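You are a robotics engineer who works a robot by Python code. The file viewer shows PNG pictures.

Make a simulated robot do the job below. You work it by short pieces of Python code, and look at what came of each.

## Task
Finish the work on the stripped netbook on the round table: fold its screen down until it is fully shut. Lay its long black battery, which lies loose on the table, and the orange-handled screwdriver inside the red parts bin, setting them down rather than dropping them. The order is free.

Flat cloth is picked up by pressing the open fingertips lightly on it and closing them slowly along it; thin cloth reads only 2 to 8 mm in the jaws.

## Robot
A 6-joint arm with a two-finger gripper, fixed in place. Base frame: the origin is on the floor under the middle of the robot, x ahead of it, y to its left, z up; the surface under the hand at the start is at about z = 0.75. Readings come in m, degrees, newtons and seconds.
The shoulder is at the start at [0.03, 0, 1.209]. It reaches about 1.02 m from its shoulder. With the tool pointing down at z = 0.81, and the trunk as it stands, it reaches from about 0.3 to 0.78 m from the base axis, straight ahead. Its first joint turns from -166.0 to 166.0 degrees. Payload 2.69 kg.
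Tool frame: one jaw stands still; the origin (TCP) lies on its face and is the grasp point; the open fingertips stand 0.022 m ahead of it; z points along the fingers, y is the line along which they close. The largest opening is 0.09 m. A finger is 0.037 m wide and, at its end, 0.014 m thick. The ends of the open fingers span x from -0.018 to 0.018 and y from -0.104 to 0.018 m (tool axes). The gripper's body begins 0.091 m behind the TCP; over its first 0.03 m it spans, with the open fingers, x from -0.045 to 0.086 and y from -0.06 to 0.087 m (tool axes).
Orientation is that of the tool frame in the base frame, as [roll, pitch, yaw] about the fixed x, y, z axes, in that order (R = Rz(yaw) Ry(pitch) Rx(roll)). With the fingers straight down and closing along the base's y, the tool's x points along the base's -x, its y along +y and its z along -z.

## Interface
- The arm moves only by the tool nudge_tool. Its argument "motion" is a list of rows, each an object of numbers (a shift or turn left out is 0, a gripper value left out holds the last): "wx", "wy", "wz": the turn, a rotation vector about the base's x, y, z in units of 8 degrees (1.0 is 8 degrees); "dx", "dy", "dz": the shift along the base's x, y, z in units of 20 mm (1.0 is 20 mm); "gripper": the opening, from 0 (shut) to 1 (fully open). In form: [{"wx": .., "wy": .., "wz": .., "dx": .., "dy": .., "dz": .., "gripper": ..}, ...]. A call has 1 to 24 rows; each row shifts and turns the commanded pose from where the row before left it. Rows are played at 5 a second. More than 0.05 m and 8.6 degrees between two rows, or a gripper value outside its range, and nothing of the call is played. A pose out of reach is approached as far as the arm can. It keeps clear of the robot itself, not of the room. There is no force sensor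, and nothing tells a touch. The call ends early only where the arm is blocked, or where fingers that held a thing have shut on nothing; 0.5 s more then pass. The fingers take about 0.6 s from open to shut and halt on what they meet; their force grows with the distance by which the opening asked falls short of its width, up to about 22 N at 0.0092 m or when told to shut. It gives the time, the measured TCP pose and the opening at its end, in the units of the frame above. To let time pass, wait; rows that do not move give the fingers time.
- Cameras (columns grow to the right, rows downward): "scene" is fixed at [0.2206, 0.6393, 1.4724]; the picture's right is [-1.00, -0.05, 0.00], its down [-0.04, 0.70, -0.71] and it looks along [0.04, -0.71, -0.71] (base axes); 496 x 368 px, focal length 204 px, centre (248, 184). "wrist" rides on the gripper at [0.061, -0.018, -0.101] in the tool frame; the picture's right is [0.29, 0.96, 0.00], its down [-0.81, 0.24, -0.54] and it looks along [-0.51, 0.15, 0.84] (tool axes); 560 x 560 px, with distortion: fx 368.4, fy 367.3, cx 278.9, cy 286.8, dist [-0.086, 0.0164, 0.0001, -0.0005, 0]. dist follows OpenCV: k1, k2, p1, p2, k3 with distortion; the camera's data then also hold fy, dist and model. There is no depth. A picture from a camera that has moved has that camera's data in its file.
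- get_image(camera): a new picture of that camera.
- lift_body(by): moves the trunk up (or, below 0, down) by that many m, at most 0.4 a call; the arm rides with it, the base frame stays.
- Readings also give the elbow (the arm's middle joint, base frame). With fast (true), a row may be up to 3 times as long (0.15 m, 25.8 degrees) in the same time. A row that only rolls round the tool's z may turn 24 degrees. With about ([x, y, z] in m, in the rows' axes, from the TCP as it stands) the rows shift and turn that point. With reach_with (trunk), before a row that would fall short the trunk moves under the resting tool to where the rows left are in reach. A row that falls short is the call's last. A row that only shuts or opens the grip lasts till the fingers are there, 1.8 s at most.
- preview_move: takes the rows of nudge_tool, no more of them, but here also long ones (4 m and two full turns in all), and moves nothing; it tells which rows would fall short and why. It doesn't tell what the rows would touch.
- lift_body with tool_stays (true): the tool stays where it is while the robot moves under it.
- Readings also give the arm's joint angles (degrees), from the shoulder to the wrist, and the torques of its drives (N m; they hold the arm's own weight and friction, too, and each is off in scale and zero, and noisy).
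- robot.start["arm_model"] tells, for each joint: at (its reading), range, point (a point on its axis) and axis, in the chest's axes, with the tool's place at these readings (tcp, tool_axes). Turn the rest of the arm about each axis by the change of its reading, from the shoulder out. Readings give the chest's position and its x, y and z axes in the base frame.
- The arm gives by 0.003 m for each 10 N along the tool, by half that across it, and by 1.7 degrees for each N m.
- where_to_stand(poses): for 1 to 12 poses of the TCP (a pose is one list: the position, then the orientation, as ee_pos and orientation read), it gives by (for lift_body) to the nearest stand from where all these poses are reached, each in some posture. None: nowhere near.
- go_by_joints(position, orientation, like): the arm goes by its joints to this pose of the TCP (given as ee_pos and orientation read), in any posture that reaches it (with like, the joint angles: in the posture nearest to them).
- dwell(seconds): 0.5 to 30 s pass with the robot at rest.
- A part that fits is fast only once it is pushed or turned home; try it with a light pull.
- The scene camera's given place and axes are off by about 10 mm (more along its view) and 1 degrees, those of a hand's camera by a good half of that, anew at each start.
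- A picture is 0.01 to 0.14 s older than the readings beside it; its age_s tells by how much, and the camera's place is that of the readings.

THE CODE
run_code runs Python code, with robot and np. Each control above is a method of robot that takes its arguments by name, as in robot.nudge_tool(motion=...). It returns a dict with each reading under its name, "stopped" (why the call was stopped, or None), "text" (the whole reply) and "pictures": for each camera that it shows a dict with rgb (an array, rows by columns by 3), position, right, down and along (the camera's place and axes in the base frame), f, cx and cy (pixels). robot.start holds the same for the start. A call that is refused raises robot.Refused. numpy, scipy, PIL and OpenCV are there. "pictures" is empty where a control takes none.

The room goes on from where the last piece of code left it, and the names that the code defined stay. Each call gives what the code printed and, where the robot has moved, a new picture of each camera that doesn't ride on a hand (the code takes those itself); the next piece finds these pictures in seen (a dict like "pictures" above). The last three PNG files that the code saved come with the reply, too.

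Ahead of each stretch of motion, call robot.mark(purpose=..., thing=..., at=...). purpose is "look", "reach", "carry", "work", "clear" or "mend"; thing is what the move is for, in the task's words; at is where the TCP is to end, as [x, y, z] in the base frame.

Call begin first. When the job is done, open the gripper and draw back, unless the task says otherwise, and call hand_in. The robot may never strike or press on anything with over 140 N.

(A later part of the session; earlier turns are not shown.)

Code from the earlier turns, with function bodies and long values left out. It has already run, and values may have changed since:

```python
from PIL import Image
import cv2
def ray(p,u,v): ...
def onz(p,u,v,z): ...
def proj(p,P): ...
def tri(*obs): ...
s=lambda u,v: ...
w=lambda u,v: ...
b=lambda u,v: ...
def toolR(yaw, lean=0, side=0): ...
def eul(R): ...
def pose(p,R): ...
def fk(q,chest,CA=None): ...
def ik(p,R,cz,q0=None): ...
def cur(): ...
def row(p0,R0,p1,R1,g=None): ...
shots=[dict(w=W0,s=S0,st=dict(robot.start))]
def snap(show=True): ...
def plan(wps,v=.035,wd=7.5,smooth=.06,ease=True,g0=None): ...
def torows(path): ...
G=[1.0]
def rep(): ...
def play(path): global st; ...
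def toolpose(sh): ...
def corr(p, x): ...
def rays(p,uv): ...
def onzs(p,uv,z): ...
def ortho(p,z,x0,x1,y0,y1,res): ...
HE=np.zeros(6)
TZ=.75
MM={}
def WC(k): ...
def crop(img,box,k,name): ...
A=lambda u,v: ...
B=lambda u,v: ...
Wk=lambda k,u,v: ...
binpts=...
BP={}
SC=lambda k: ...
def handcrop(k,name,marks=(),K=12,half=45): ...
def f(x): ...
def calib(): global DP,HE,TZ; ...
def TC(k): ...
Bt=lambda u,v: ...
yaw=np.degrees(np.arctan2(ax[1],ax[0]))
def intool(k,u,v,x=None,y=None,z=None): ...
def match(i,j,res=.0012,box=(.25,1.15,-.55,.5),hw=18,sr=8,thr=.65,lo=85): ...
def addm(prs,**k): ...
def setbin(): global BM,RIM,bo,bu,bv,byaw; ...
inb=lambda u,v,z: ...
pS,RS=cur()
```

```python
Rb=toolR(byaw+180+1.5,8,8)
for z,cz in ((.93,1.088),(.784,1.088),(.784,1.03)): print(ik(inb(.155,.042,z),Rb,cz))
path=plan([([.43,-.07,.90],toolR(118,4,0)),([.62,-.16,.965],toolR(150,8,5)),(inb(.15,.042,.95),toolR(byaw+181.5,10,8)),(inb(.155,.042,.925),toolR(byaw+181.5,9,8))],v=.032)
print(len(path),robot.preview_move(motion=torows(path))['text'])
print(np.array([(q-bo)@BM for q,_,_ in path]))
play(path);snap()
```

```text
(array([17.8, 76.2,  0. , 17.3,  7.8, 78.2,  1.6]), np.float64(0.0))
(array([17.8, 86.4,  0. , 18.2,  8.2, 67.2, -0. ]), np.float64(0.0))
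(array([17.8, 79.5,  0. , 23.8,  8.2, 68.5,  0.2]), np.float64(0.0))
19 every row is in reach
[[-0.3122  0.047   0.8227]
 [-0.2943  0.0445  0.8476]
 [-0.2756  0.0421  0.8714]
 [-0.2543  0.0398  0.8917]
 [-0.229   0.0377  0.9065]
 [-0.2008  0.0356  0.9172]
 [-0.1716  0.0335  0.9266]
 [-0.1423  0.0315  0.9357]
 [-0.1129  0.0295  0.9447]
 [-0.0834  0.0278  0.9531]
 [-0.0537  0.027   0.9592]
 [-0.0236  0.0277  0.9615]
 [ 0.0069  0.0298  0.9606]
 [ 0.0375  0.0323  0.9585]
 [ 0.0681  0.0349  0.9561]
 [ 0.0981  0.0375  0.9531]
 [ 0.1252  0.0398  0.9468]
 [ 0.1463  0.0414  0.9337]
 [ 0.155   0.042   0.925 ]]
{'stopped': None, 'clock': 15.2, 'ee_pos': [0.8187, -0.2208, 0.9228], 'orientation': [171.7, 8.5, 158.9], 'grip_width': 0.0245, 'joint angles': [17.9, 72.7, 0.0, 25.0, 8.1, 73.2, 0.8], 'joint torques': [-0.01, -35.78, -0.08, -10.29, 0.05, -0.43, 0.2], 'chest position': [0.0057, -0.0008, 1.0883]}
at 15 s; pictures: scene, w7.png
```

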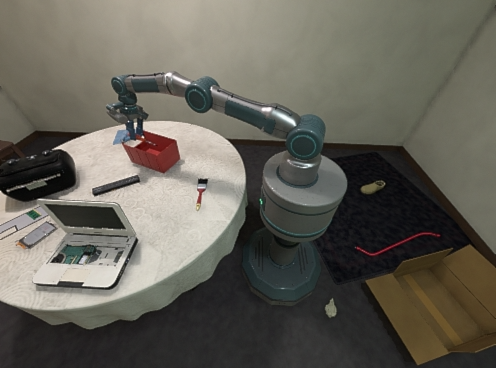

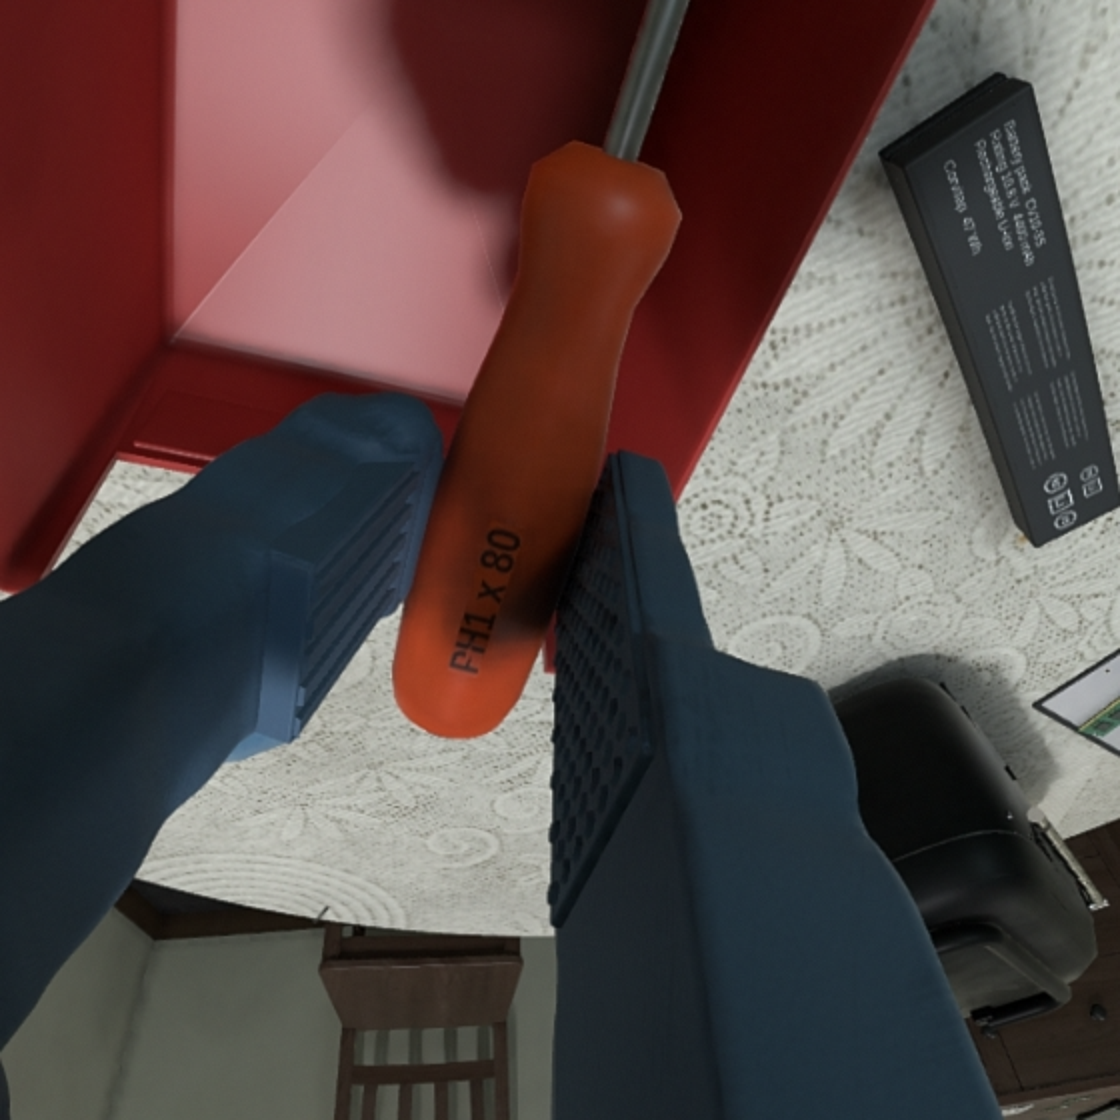

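```python
addm([(0,7),(1,7),(2,7)],res=.0014,box=(.7,1.3,-.4,.2),thr=.55,hw=14,sr=7);calib();print(DP[-1])
for n,(a,b_) in binpts.items():
    BP[n],e=tri(A(*a),B(*b_))
setbin()
def overlay(k,segs,name,cam=None,K=2):
    c=cam or WC(k);I=np.array(Image.fromarray(c['rgb']).resize((c['rgb'].shape[1]*K,c['rgb'].shape[0]*K),Image.BICUBIC))
    I=(255*(I/255.)**.75).astype(np.uint8)
    for a,b_ in segs:
        Pn=np.linspace(a,b_,40);D=Pn-c['position'];okk=(D@c['along'])>.55*np.linalg.norm(D,axis=1)
        if okk.sum()>1: cv2.polylines(I,[((proj(c,Pn[okk])+.5)*K).astype(np.int32)],False,(0,255,0),1)
    if name: Image.fromarray(I).save(name)
    return I
def binsegs():
    t=[inb(0,-.0735,RIM),inb(.231,-.0735,RIM),inb(.231,.0735,RIM),inb(0,.0735,RIM)]
    fl=[inb(.005,-.067,TZ+.004),inb(.222,-.067,TZ+.004),inb(.222,.067,TZ+.004),inb(.005,.067,TZ+.004)]
    return [(t[i],t[i-1]) for i in range(4)]+[(fl[i],fl[i-1]) for i in range(4)]
overlay(7,binsegs(),'a.png')
X_,e=tri(Wk(7,172,343),A(398,607));print('floor corner',(X_-bo)@BM,e)
p,R=cur();print('tcp',(p-bo)@BM)
for n,a,b_ in [('near R',(103,212),(900,162)),('near L',(305,163),(1029,83)),('far R',(637,990),(1039,547)),('sym',(597,853),(1055,484)),('sym2',(682,857),(1088,474))]:
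    print(n,*tri(Bt(*a),Wk(7,*b_)))
I=(255*(shots[7]['w']['rgb']/255.)**.5).astype(np.uint8)
crop(I,(420,20,560,290),4,'b.png')
```

```text
(0, 7) 15; (1, 7) 4; (2, 7) 0; 
HE [-0.002  -0.0029  0.0076 -0.0004 -0.0095 -0.0038] TZ 0.7512282210055027 finger [ 0.0155 -0.0009 -0.0004 -0.0447] rms 0.2269783678643867 sd [0.0004 0.0004 0.0011 0.0008 0.001  0.0015 0.0012]
[-0.0001  0.      0.0001  0.0008  0.0002  0.0007]
bin [ 0.6544 -0.2016  0.    ] -21.50461253452866 0.23040546974614076 0.8757194335779155
rearR bot [ 0.0009 -0.0691  0.755 ]
rearL bot [0.0024 0.0695 0.7541]
rearR top [-0.0004 -0.0733  0.8767]
rearL top [0.0004 0.0733 0.8753]
frontR top [ 0.2302 -0.0732  0.8759]
frontL top [0.2306 0.0732 0.875 ]
floor R [ 0.2213 -0.0672  0.7592]
lipR [ 0.2299 -0.0629  0.8199]
kinkR [ 0.2365 -0.0668  0.779 ]
cloth [ 0.4176 -0.2278  0.7515]
cloth2 [ 0.4581 -0.0053  0.752 ]
floor corner [ 0.2273 -0.0681  0.7547] [0.0011, 0.0011]
tcp [0.1599 0.0424 0.9228]
near R [ 0.7995 -0.1039  0.7693] [0.0007, 0.0007]
near L [ 0.7782 -0.069   0.7696] [0.0, 0.0]
far R [0.969  0.0066 0.7707] [0.0003, 0.0003]
sym [ 0.9288 -0.004   0.7736] [0.0006, 0.0006]
sym2 [0.9265 0.0119 0.7717] [0.0005, 0.0005]
at 15 s; pictures: a.png, b.png
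```

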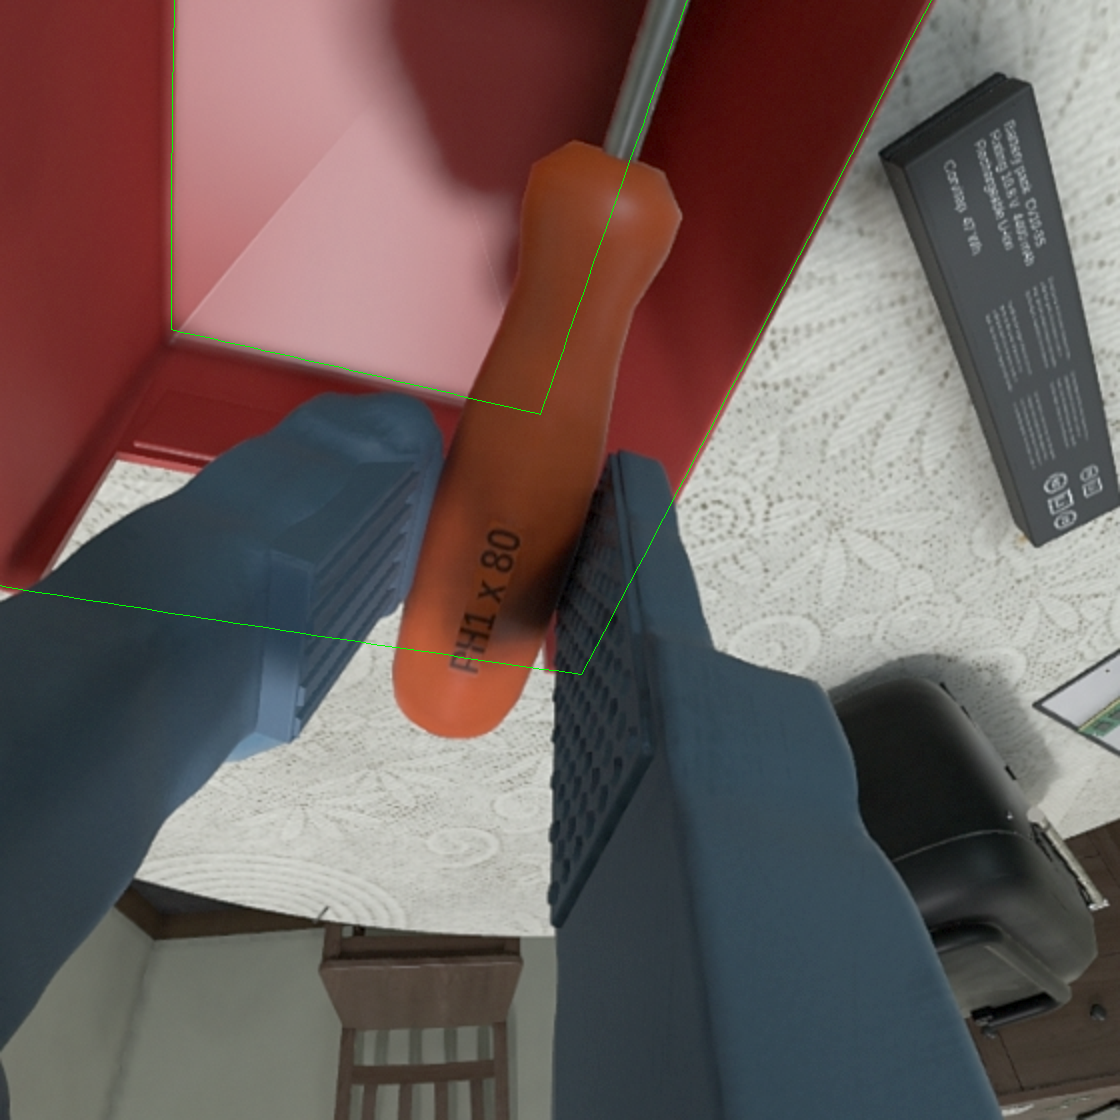

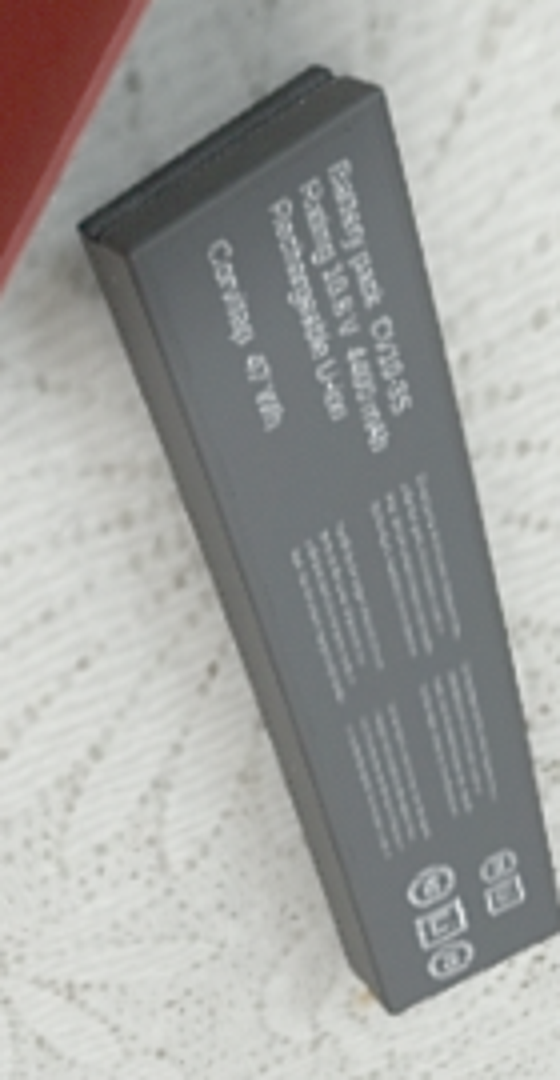

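```python
pt=inb(.155,.042,.783);Rb=toolR(byaw+180+1,7,5.5)
robot.mark(purpose='carry',thing='orange-handled screwdriver',at=pt.tolist())
st=robot.lift_body(by=-.07);rep();snap(False)
print(ik(pt,Rb,st['chest position'][2]))
path=plan([(pt,Rb)],v=.014)
print(robot.preview_move(motion=torows(path))['text'])
play(path);snap();print((cur()[0]-bo)@BM)
crop(shots[-1]['s']['rgb'],(100,90,200,185),10,'a.png')
```

```text
{'stopped': None, 'clock': 16.6, 'ee_pos': [0.8169, -0.2206, 0.8546], 'orientation': [171.7, 8.4, 158.9], 'grip_width': 0.0245, 'joint angles': [17.9, 72.7, 0.0, 25.0, 8.1, 73.2, 0.8], 'joint torques': [-0.39, -33.4, -0.12, -12.05, 0.06, -0.34, 0.22], 'chest position': [0.0038, -0.003, 1.0205]}
(array([17.1, 82.1,  0. , 16.6,  5.2, 73.9,  2.6]), np.float64(0.0))
every row is in reach
{'stopped': None, 'clock': 18.6, 'ee_pos': [0.815, -0.2186, 0.7848], 'orientation': [174.1, 7.2, 158.8], 'grip_width': 0.0245, 'joint angles': [17.1, 78.1, 0.0, 24.4, 5.7, 69.9, 2.1], 'joint torques': [1.21, -30.6, -0.22, -9.78, -0.26, -0.09, 0.16], 'chest position': [0.0035, -0.0027, 1.0206]}
[0.1557 0.0431 0.7848]
at 19 s; pictures: scene, w9.png, a.png
```

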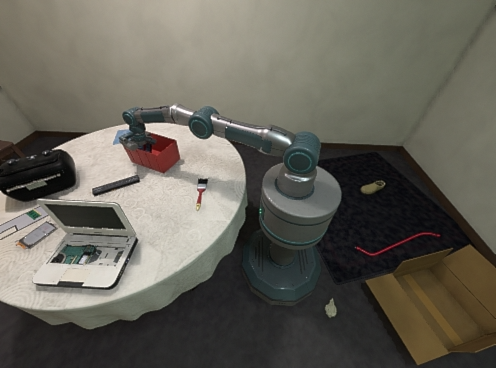

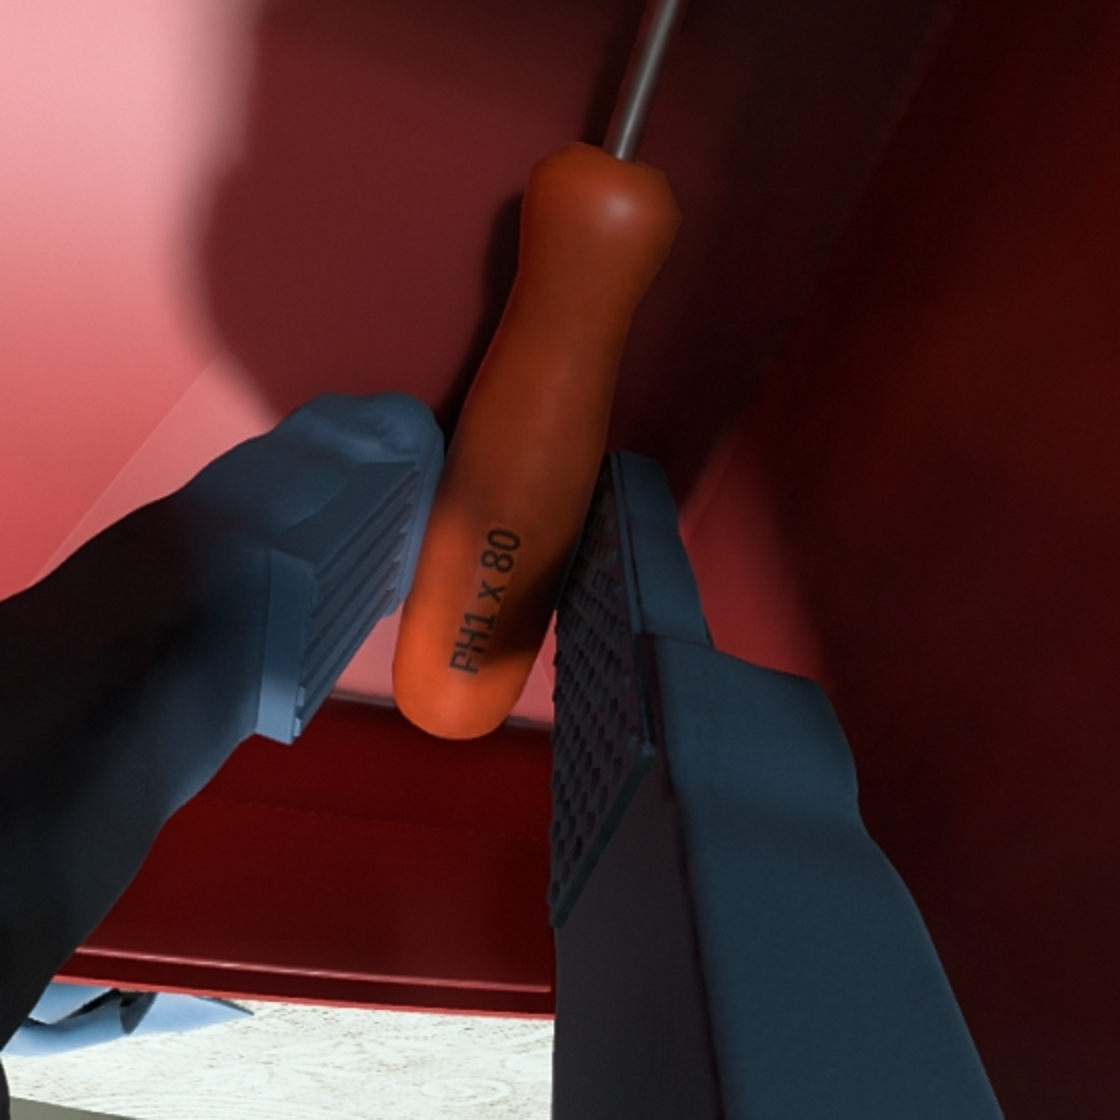

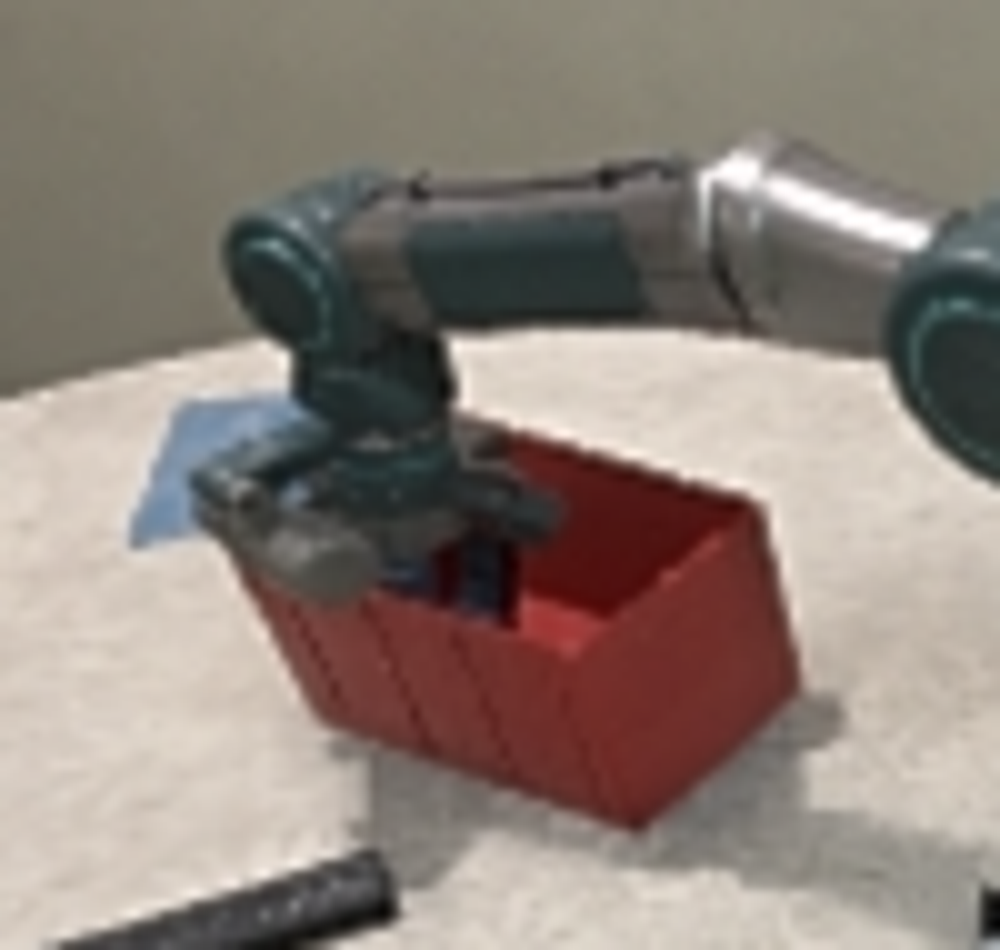

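```python
st=robot.nudge_tool(motion=[dict(dz=-.12),dict(dz=-.08)]);rep();snap(False)
robot.mark(purpose='clear',thing='orange-handled screwdriver',at=inb(.15,.042,.93).tolist())
st=robot.nudge_tool(motion=[dict(gripper=.24),dict(gripper=.31),dict(gripper=.40)]);G[0]=.4;rep();snap()
```

```text
{'stopped': None, 'clock': 19.2, 'ee_pos': [0.8144, -0.2175, 0.7846], 'orientation': [174.5, 6.7, 158.7], 'grip_width': 0.0245, 'joint angles': [17.0, 78.7, 0.0, 23.3, 5.4, 70.7, 2.5], 'joint torques': [1.48, -27.58, -0.38, -7.95, -0.62, 0.26, 0.04], 'chest position': [0.0035, -0.0027, 1.0207]}
{'stopped': None, 'clock': 20.3, 'ee_pos': [0.8149, -0.2177, 0.7845], 'orientation': [174.4, 7.1, 158.6], 'grip_width': 0.0361, 'joint angles': [17.0, 78.3, 0.0, 24.3, 5.4, 69.8, 2.5], 'joint torques': [1.84, -27.83, -0.37, -7.46, -0.66, -0.24, 0.06], 'chest position': [0.004, -0.0013, 1.0208]}
at 20 s; pictures: scene, w11.png
```

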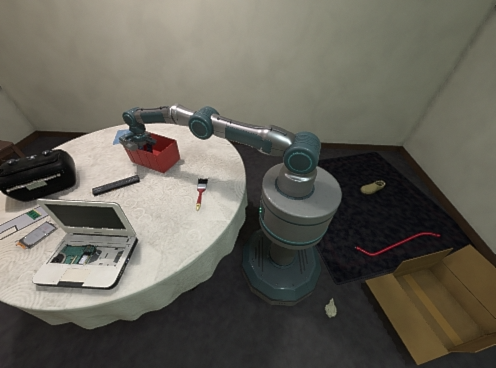

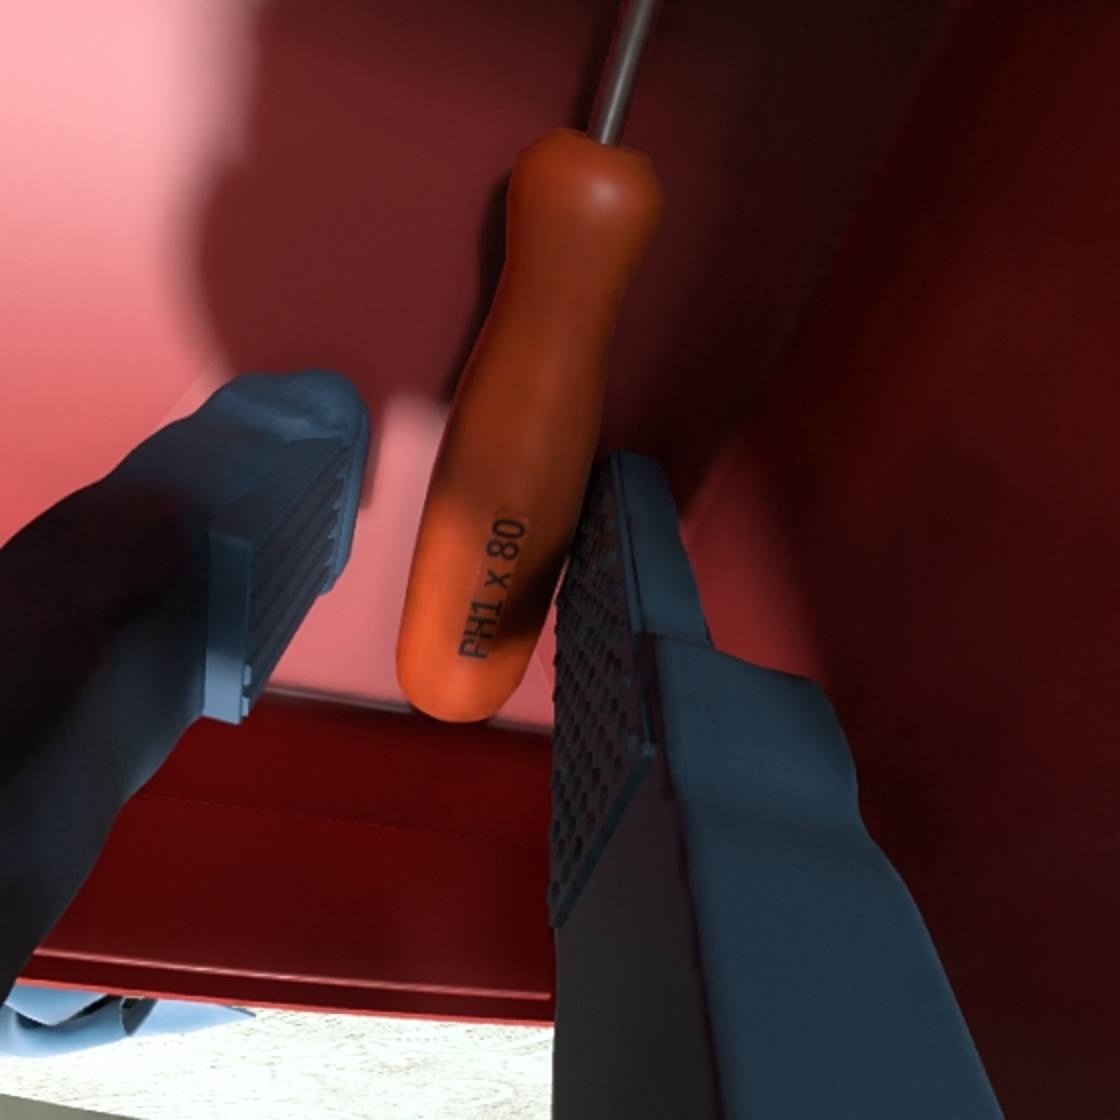

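```python
bc=np.array([.8736,-.0312,0]);bang=33.1
Rp=toolR(bang+180,19,3);bn=toolR(bang+180)[:,1];ba=-toolR(bang+180)[:,0]
pb=bc+.025*bn-.003*ba;pb[2]=.7795
print(ik(pb,Rp,1.02),ik(pb+[0,0,.06],Rp,1.02))
p,R=cur()
robot.mark(purpose='clear',thing='orange-handled screwdriver',at=inb(.15,.045,.92).tolist())
path=plan([(p+.002*bv+[0,0,.03],R,.42),(inb(.15,.045,.935),toolR(byaw+181,9,5),.5),([.835,-.085,.93],toolR(195,16,3),.66),(pb+[0,0,.06]-.005*ba,Rp,.66)],v=.03,smooth=.04)
print(np.array([(q-bo)@BM for q,_,_ in path]))
print(len(path),robot.preview_move(motion=torows(path))['text'])
play(path[:5]);snap(False)
robot.mark(purpose='reach',thing='long black battery',at=pb.tolist())
play(path[5:]);snap()
overlay(-2,binsegs(),'a.png');
```

```text
(array([  4.8,  75.6,   0. ,  32.2,  16. ,  59.6, -44.1]), np.float64(0.0)) (array([  4.8,  71.6,   0. ,  31.3,  15.3,  64.3, -42.5]), np.float64(0.0))
[[0.1552 0.0447 0.7991]
 [0.1546 0.0456 0.8283]
 [0.1534 0.0455 0.8576]
 [0.1521 0.0453 0.8868]
 [0.1507 0.0461 0.915 ]
 [0.1479 0.0568 0.9319]
 [0.1432 0.0809 0.9336]
 [0.1381 0.1074 0.9326]
 [0.1331 0.134  0.9316]
 [0.1281 0.1601 0.9294]
 [0.1244 0.1826 0.918 ]
 [0.122  0.2014 0.8965]
 [0.1198 0.2196 0.8737]
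 [0.1176 0.2378 0.8509]
 [0.1165 0.2468 0.8395]]
15 every row is in reach
{'stopped': None, 'clock': 22.6, 'ee_pos': [0.8106, -0.212, 0.9077], 'orientation': [175.0, 8.8, 159.1], 'grip_width': 0.0439, 'joint angles': [16.5, 67.1, 0.0, 28.2, 4.6, 75.4, 3.2], 'joint torques': [-0.17, -32.44, -0.28, -11.52, -0.08, -0.28, 0.25], 'chest position': [0.0045, -0.0016, 1.0208]}
{'stopped': None, 'clock': 25.7, 'ee_pos': [0.8535, -0.0162, 0.8407], 'orientation': [176.8, 18.9, -148.1], 'grip_width': 0.0577, 'joint angles': [5.1, 68.6, 0.0, 36.9, 15.8, 61.7, -43.6], 'joint torques': [-0.34, -33.34, -0.16, -11.82, 0.13, -0.52, 0.22], 'chest position': [0.0049, -0.0014, 1.0198]}
at 26 s; pictures: scene, w13.png, a.png
```

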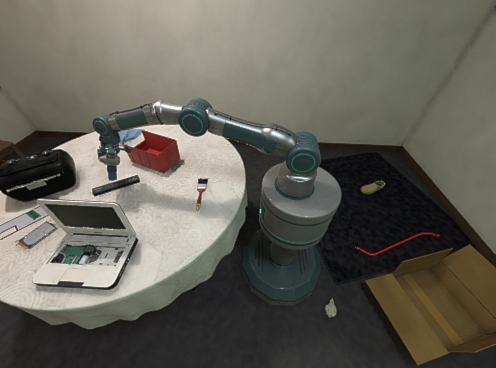

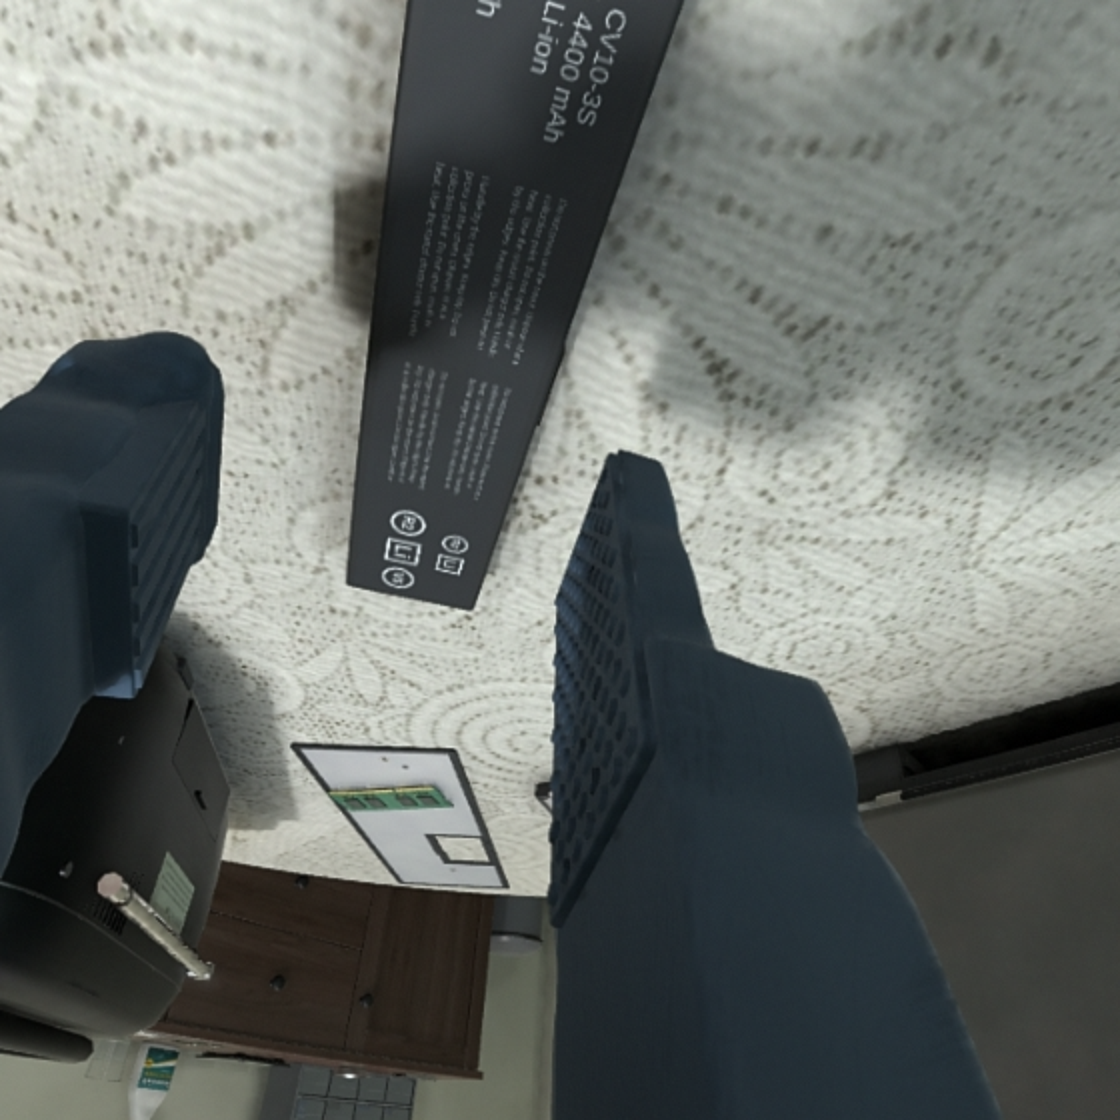

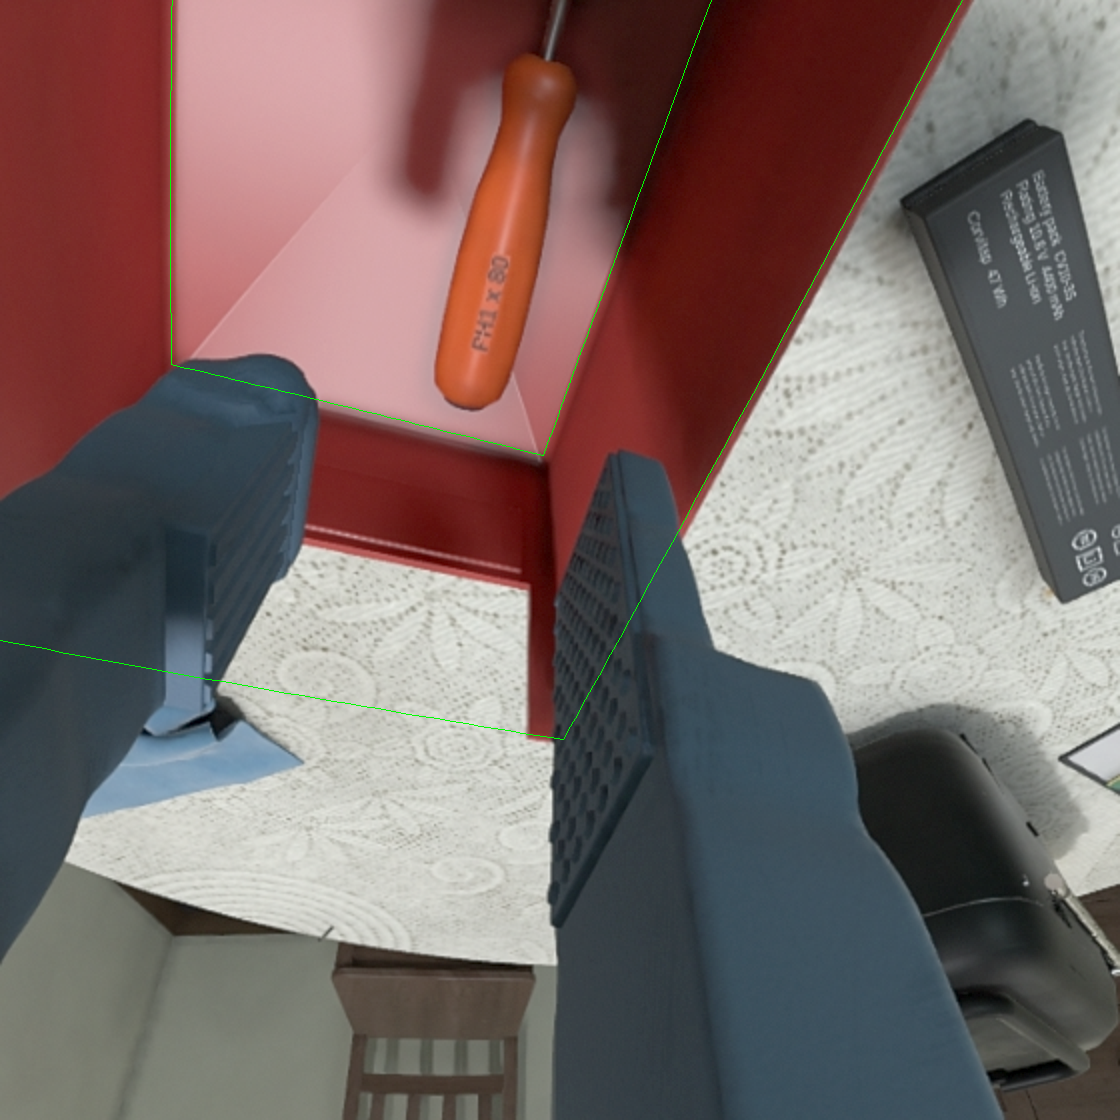

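```python
addm([(12,13),(0,13),(7,13)],res=.001,box=(.7,1.3,-.4,.25),thr=.55,hw=14,sr=7);calib();print(DP[-1])
fr,e=tri(Wk(13,347,584),Wk(12,1063,602),Wk(7,1039,547));print(fr,e)
print(tri(Wk(13,408,523),Wk(12,1085,543),Wk(7,1055,484)))
print(tri(Wk(13,474,609),Bt(803,957)))
zt=.7715
for n,o in [('farR',Wk(13,347,584)),('farL',Wk(13,474,609)),('R',Wk(13,409,0)),('L',Wk(13,684,0)),('R',Wk(13,377,290)),('L',Wk(13,583,290)),('nearR',Wk(7,906,167)),('nearL',Wk(7,1031,85)),('nearR',Wk(12,924,217)),('nearL',Wk(12,1059,132))]:
    q=onz(*o,zt)-bc;print(n,round(q@ba,4),round(q@bn,4))
for o in [(Wk(13,566,345),Bt(622,555)),(Wk(13,540,424),Bt(676,645))]:
    q,e=tri(*o);print((q-bc)@ba,(q-bc)@bn,q[2],e)
for uv in [(502,90),(577,92),(495,150),(455,265),(435,370),(468,409),(550,58),(562,0)]:
    print((onz(*Wk(12,*uv),.766)-bo)@BM)
I=(255*(shots[13]['w']['rgb']/255.)**.6).astype(np.uint8)
crop(I,(160,100,330,320),5,'b.png')
```

```text
(12, 13) 5; (0, 13) 41; (7, 13) 10; 
HE [-0.0019 -0.003   0.0084 -0.0007 -0.0093 -0.0045] TZ 0.7506057631939516 finger [ 0.0154 -0.0008 -0.0003 -0.0443] rms 0.24500936990436606 sd [0.0003 0.0004 0.0008 0.0006 0.0009 0.0011 0.0009]
[ 0.0002  0.0002  0.0002 -0.0002  0.0004  0.0007]
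[0.9679 0.0043 0.772 ] [0.0, 0.0006, 0.0006]
(array([ 0.9325, -0.0008,  0.7708]), [0.0007, 0.001, 0.0003])
(array([0.9464, 0.0385, 0.7715]), [0.0003, 0.0003])
farR 0.099 -0.0218
farL 0.0986 0.0187
R -0.0588 -0.021
L -0.0706 0.0199
R -0.0061 -0.021
L -0.0183 0.0195
nearR -0.1008 -0.0206
nearL -0.1004 0.0193
nearR -0.1009 -0.0214
nearL -0.101 0.0185
0.005464014626130865 0.022038588822522583 0.7555561265803739 [0.0003, 0.0003]
0.028872446881205896 0.021983791595221472 0.7570660054403727 [0.0011, 0.0011]
[0.1089 0.0204 0.766 ]
[0.1034 0.0393 0.766 ]
[0.1236 0.0225 0.766 ]
[0.1577 0.0192 0.766 ]
[0.1933 0.0206 0.766 ]
[0.2043 0.0343 0.766 ]
[0.0981 0.0302 0.766 ]
[0.0851 0.0293 0.766 ]
at 26 s; pictures: b.png
```

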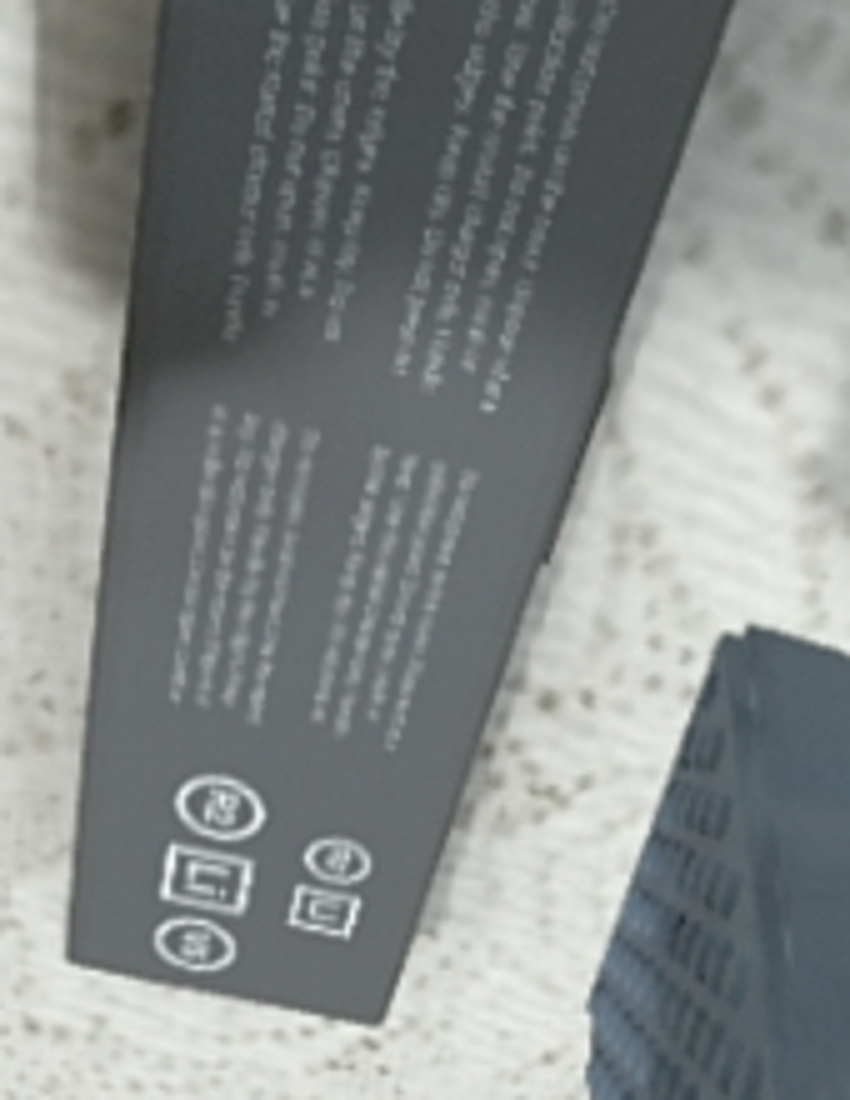

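```python
Rp=toolR(bang+180-.4,17,3)
pb=bc+.0225*bn-.013*ba;pb[2]=.7785
print(ik(pb,Rp,1.02))
robot.mark(purpose='reach',thing='long black battery',at=pb.tolist())
play(plan([(pb,Rp,.60)],v=.014));snap()
p,R=cur();print((p-bc)@ba,(p-bc)@bn)
```

```text
(array([  5. ,  75.3,   0. ,  32.6,  14.4,  60.9, -43.1]), np.float64(0.0))
{'stopped': None, 'clock': 27.2, 'ee_pos': [0.8498, -0.0198, 0.7784], 'orientation': [176.8, 16.8, -148.0], 'grip_width': 0.0548, 'joint angles': [5.1, 73.6, 0.0, 35.9, 14.8, 59.4, -43.9], 'joint torques': [-0.02, -33.73, -0.17, -11.43, 0.3, -0.42, 0.19], 'chest position': [0.0049, -0.0015, 1.0198]}
-0.013712143100001992 0.022547220041616432
at 27 s; pictures: scene, w14.png
```

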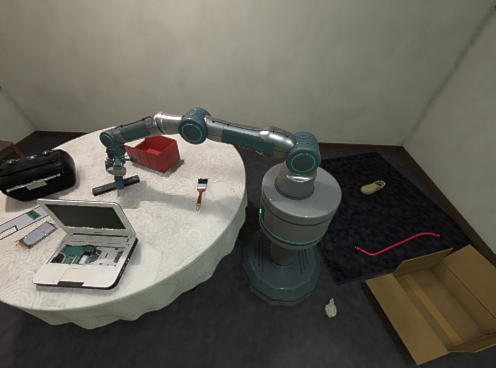

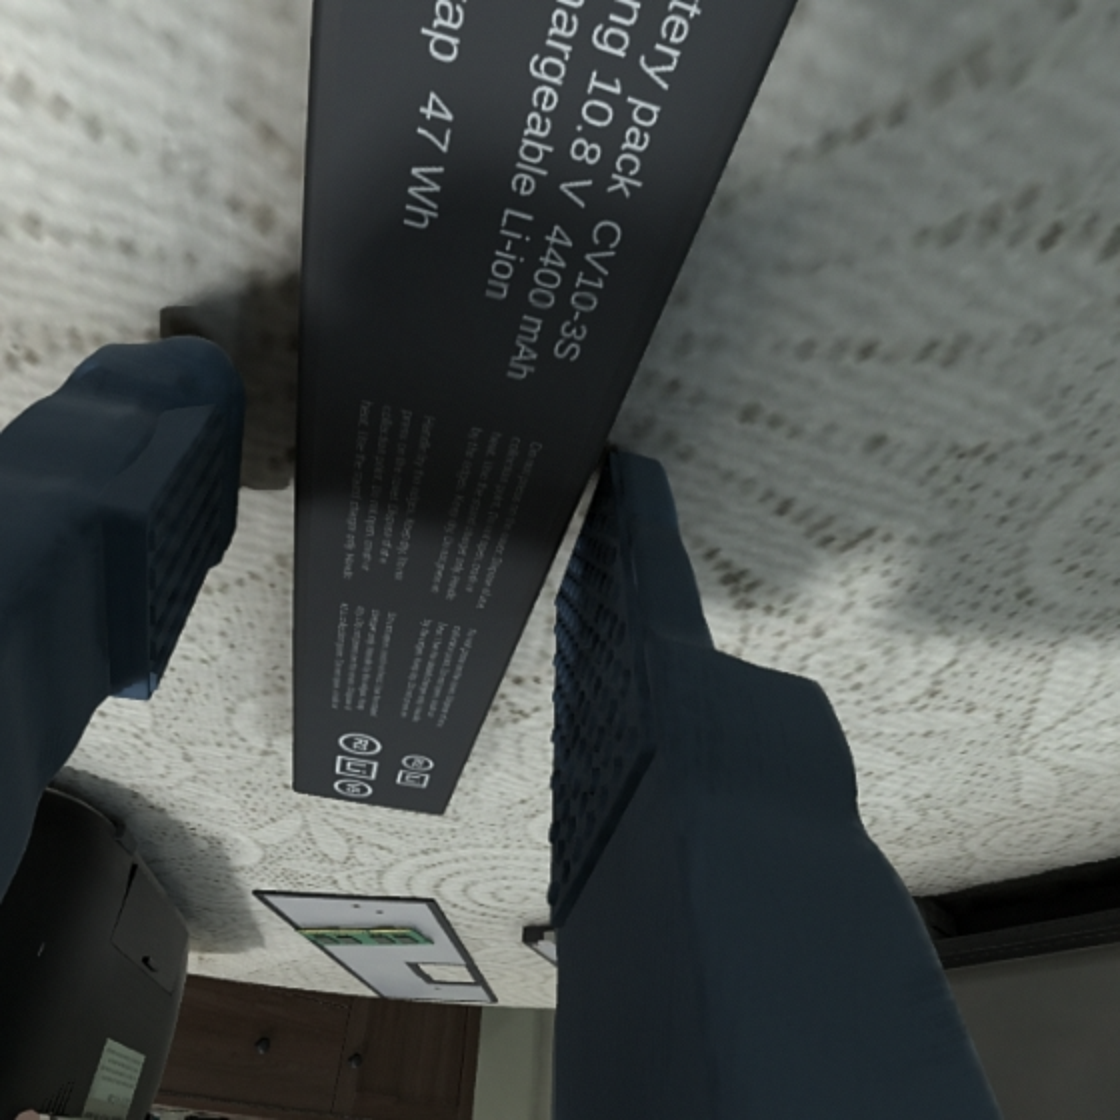

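```python
d=-.002*bn/.02
st=robot.nudge_tool(motion=[dict(dx=float(d[0]),dy=float(d[1]),gripper=.53),dict(gripper=.45),dict(gripper=.3),dict(gripper=0.)]);G[0]=0;rep();snap()
pB,RB=cur()
if .036<st['grip_width']<.046:
    robot.mark(purpose='carry',thing='long black battery',at=inb(.105,.002,.785).tolist())
    play(plan([(pB+[-.004,-.003,.025],RB)],v=.013));snap()
```

```text
{'stopped': None, 'clock': 28.6, 'ee_pos': [0.8513, -0.0208, 0.7794], 'orientation': [176.6, 16.9, -148.1], 'grip_width': 0.0415, 'joint angles': [5.2, 74.0, 0.0, 34.9, 14.7, 60.1, -43.7], 'joint torques': [-0.52, -33.81, 0.21, -12.19, 0.32, -0.36, 0.17], 'chest position': [0.005, -0.0015, 1.0198]}
{'stopped': None, 'clock': 29.7, 'ee_pos': [0.8455, -0.0254, 0.8026], 'orientation': [176.5, 17.0, -148.1], 'grip_width': 0.0415, 'joint angles': [5.5, 70.5, 0.0, 38.5, 15.0, 60.0, -44.2], 'joint torques': [0.06, -35.38, -0.27, -13.2, 0.34, -0.59, 0.17], 'chest position': [0.0052, -0.0015, 1.0197]}
at 30 s; pictures: scene, w15.png, w16.png
```

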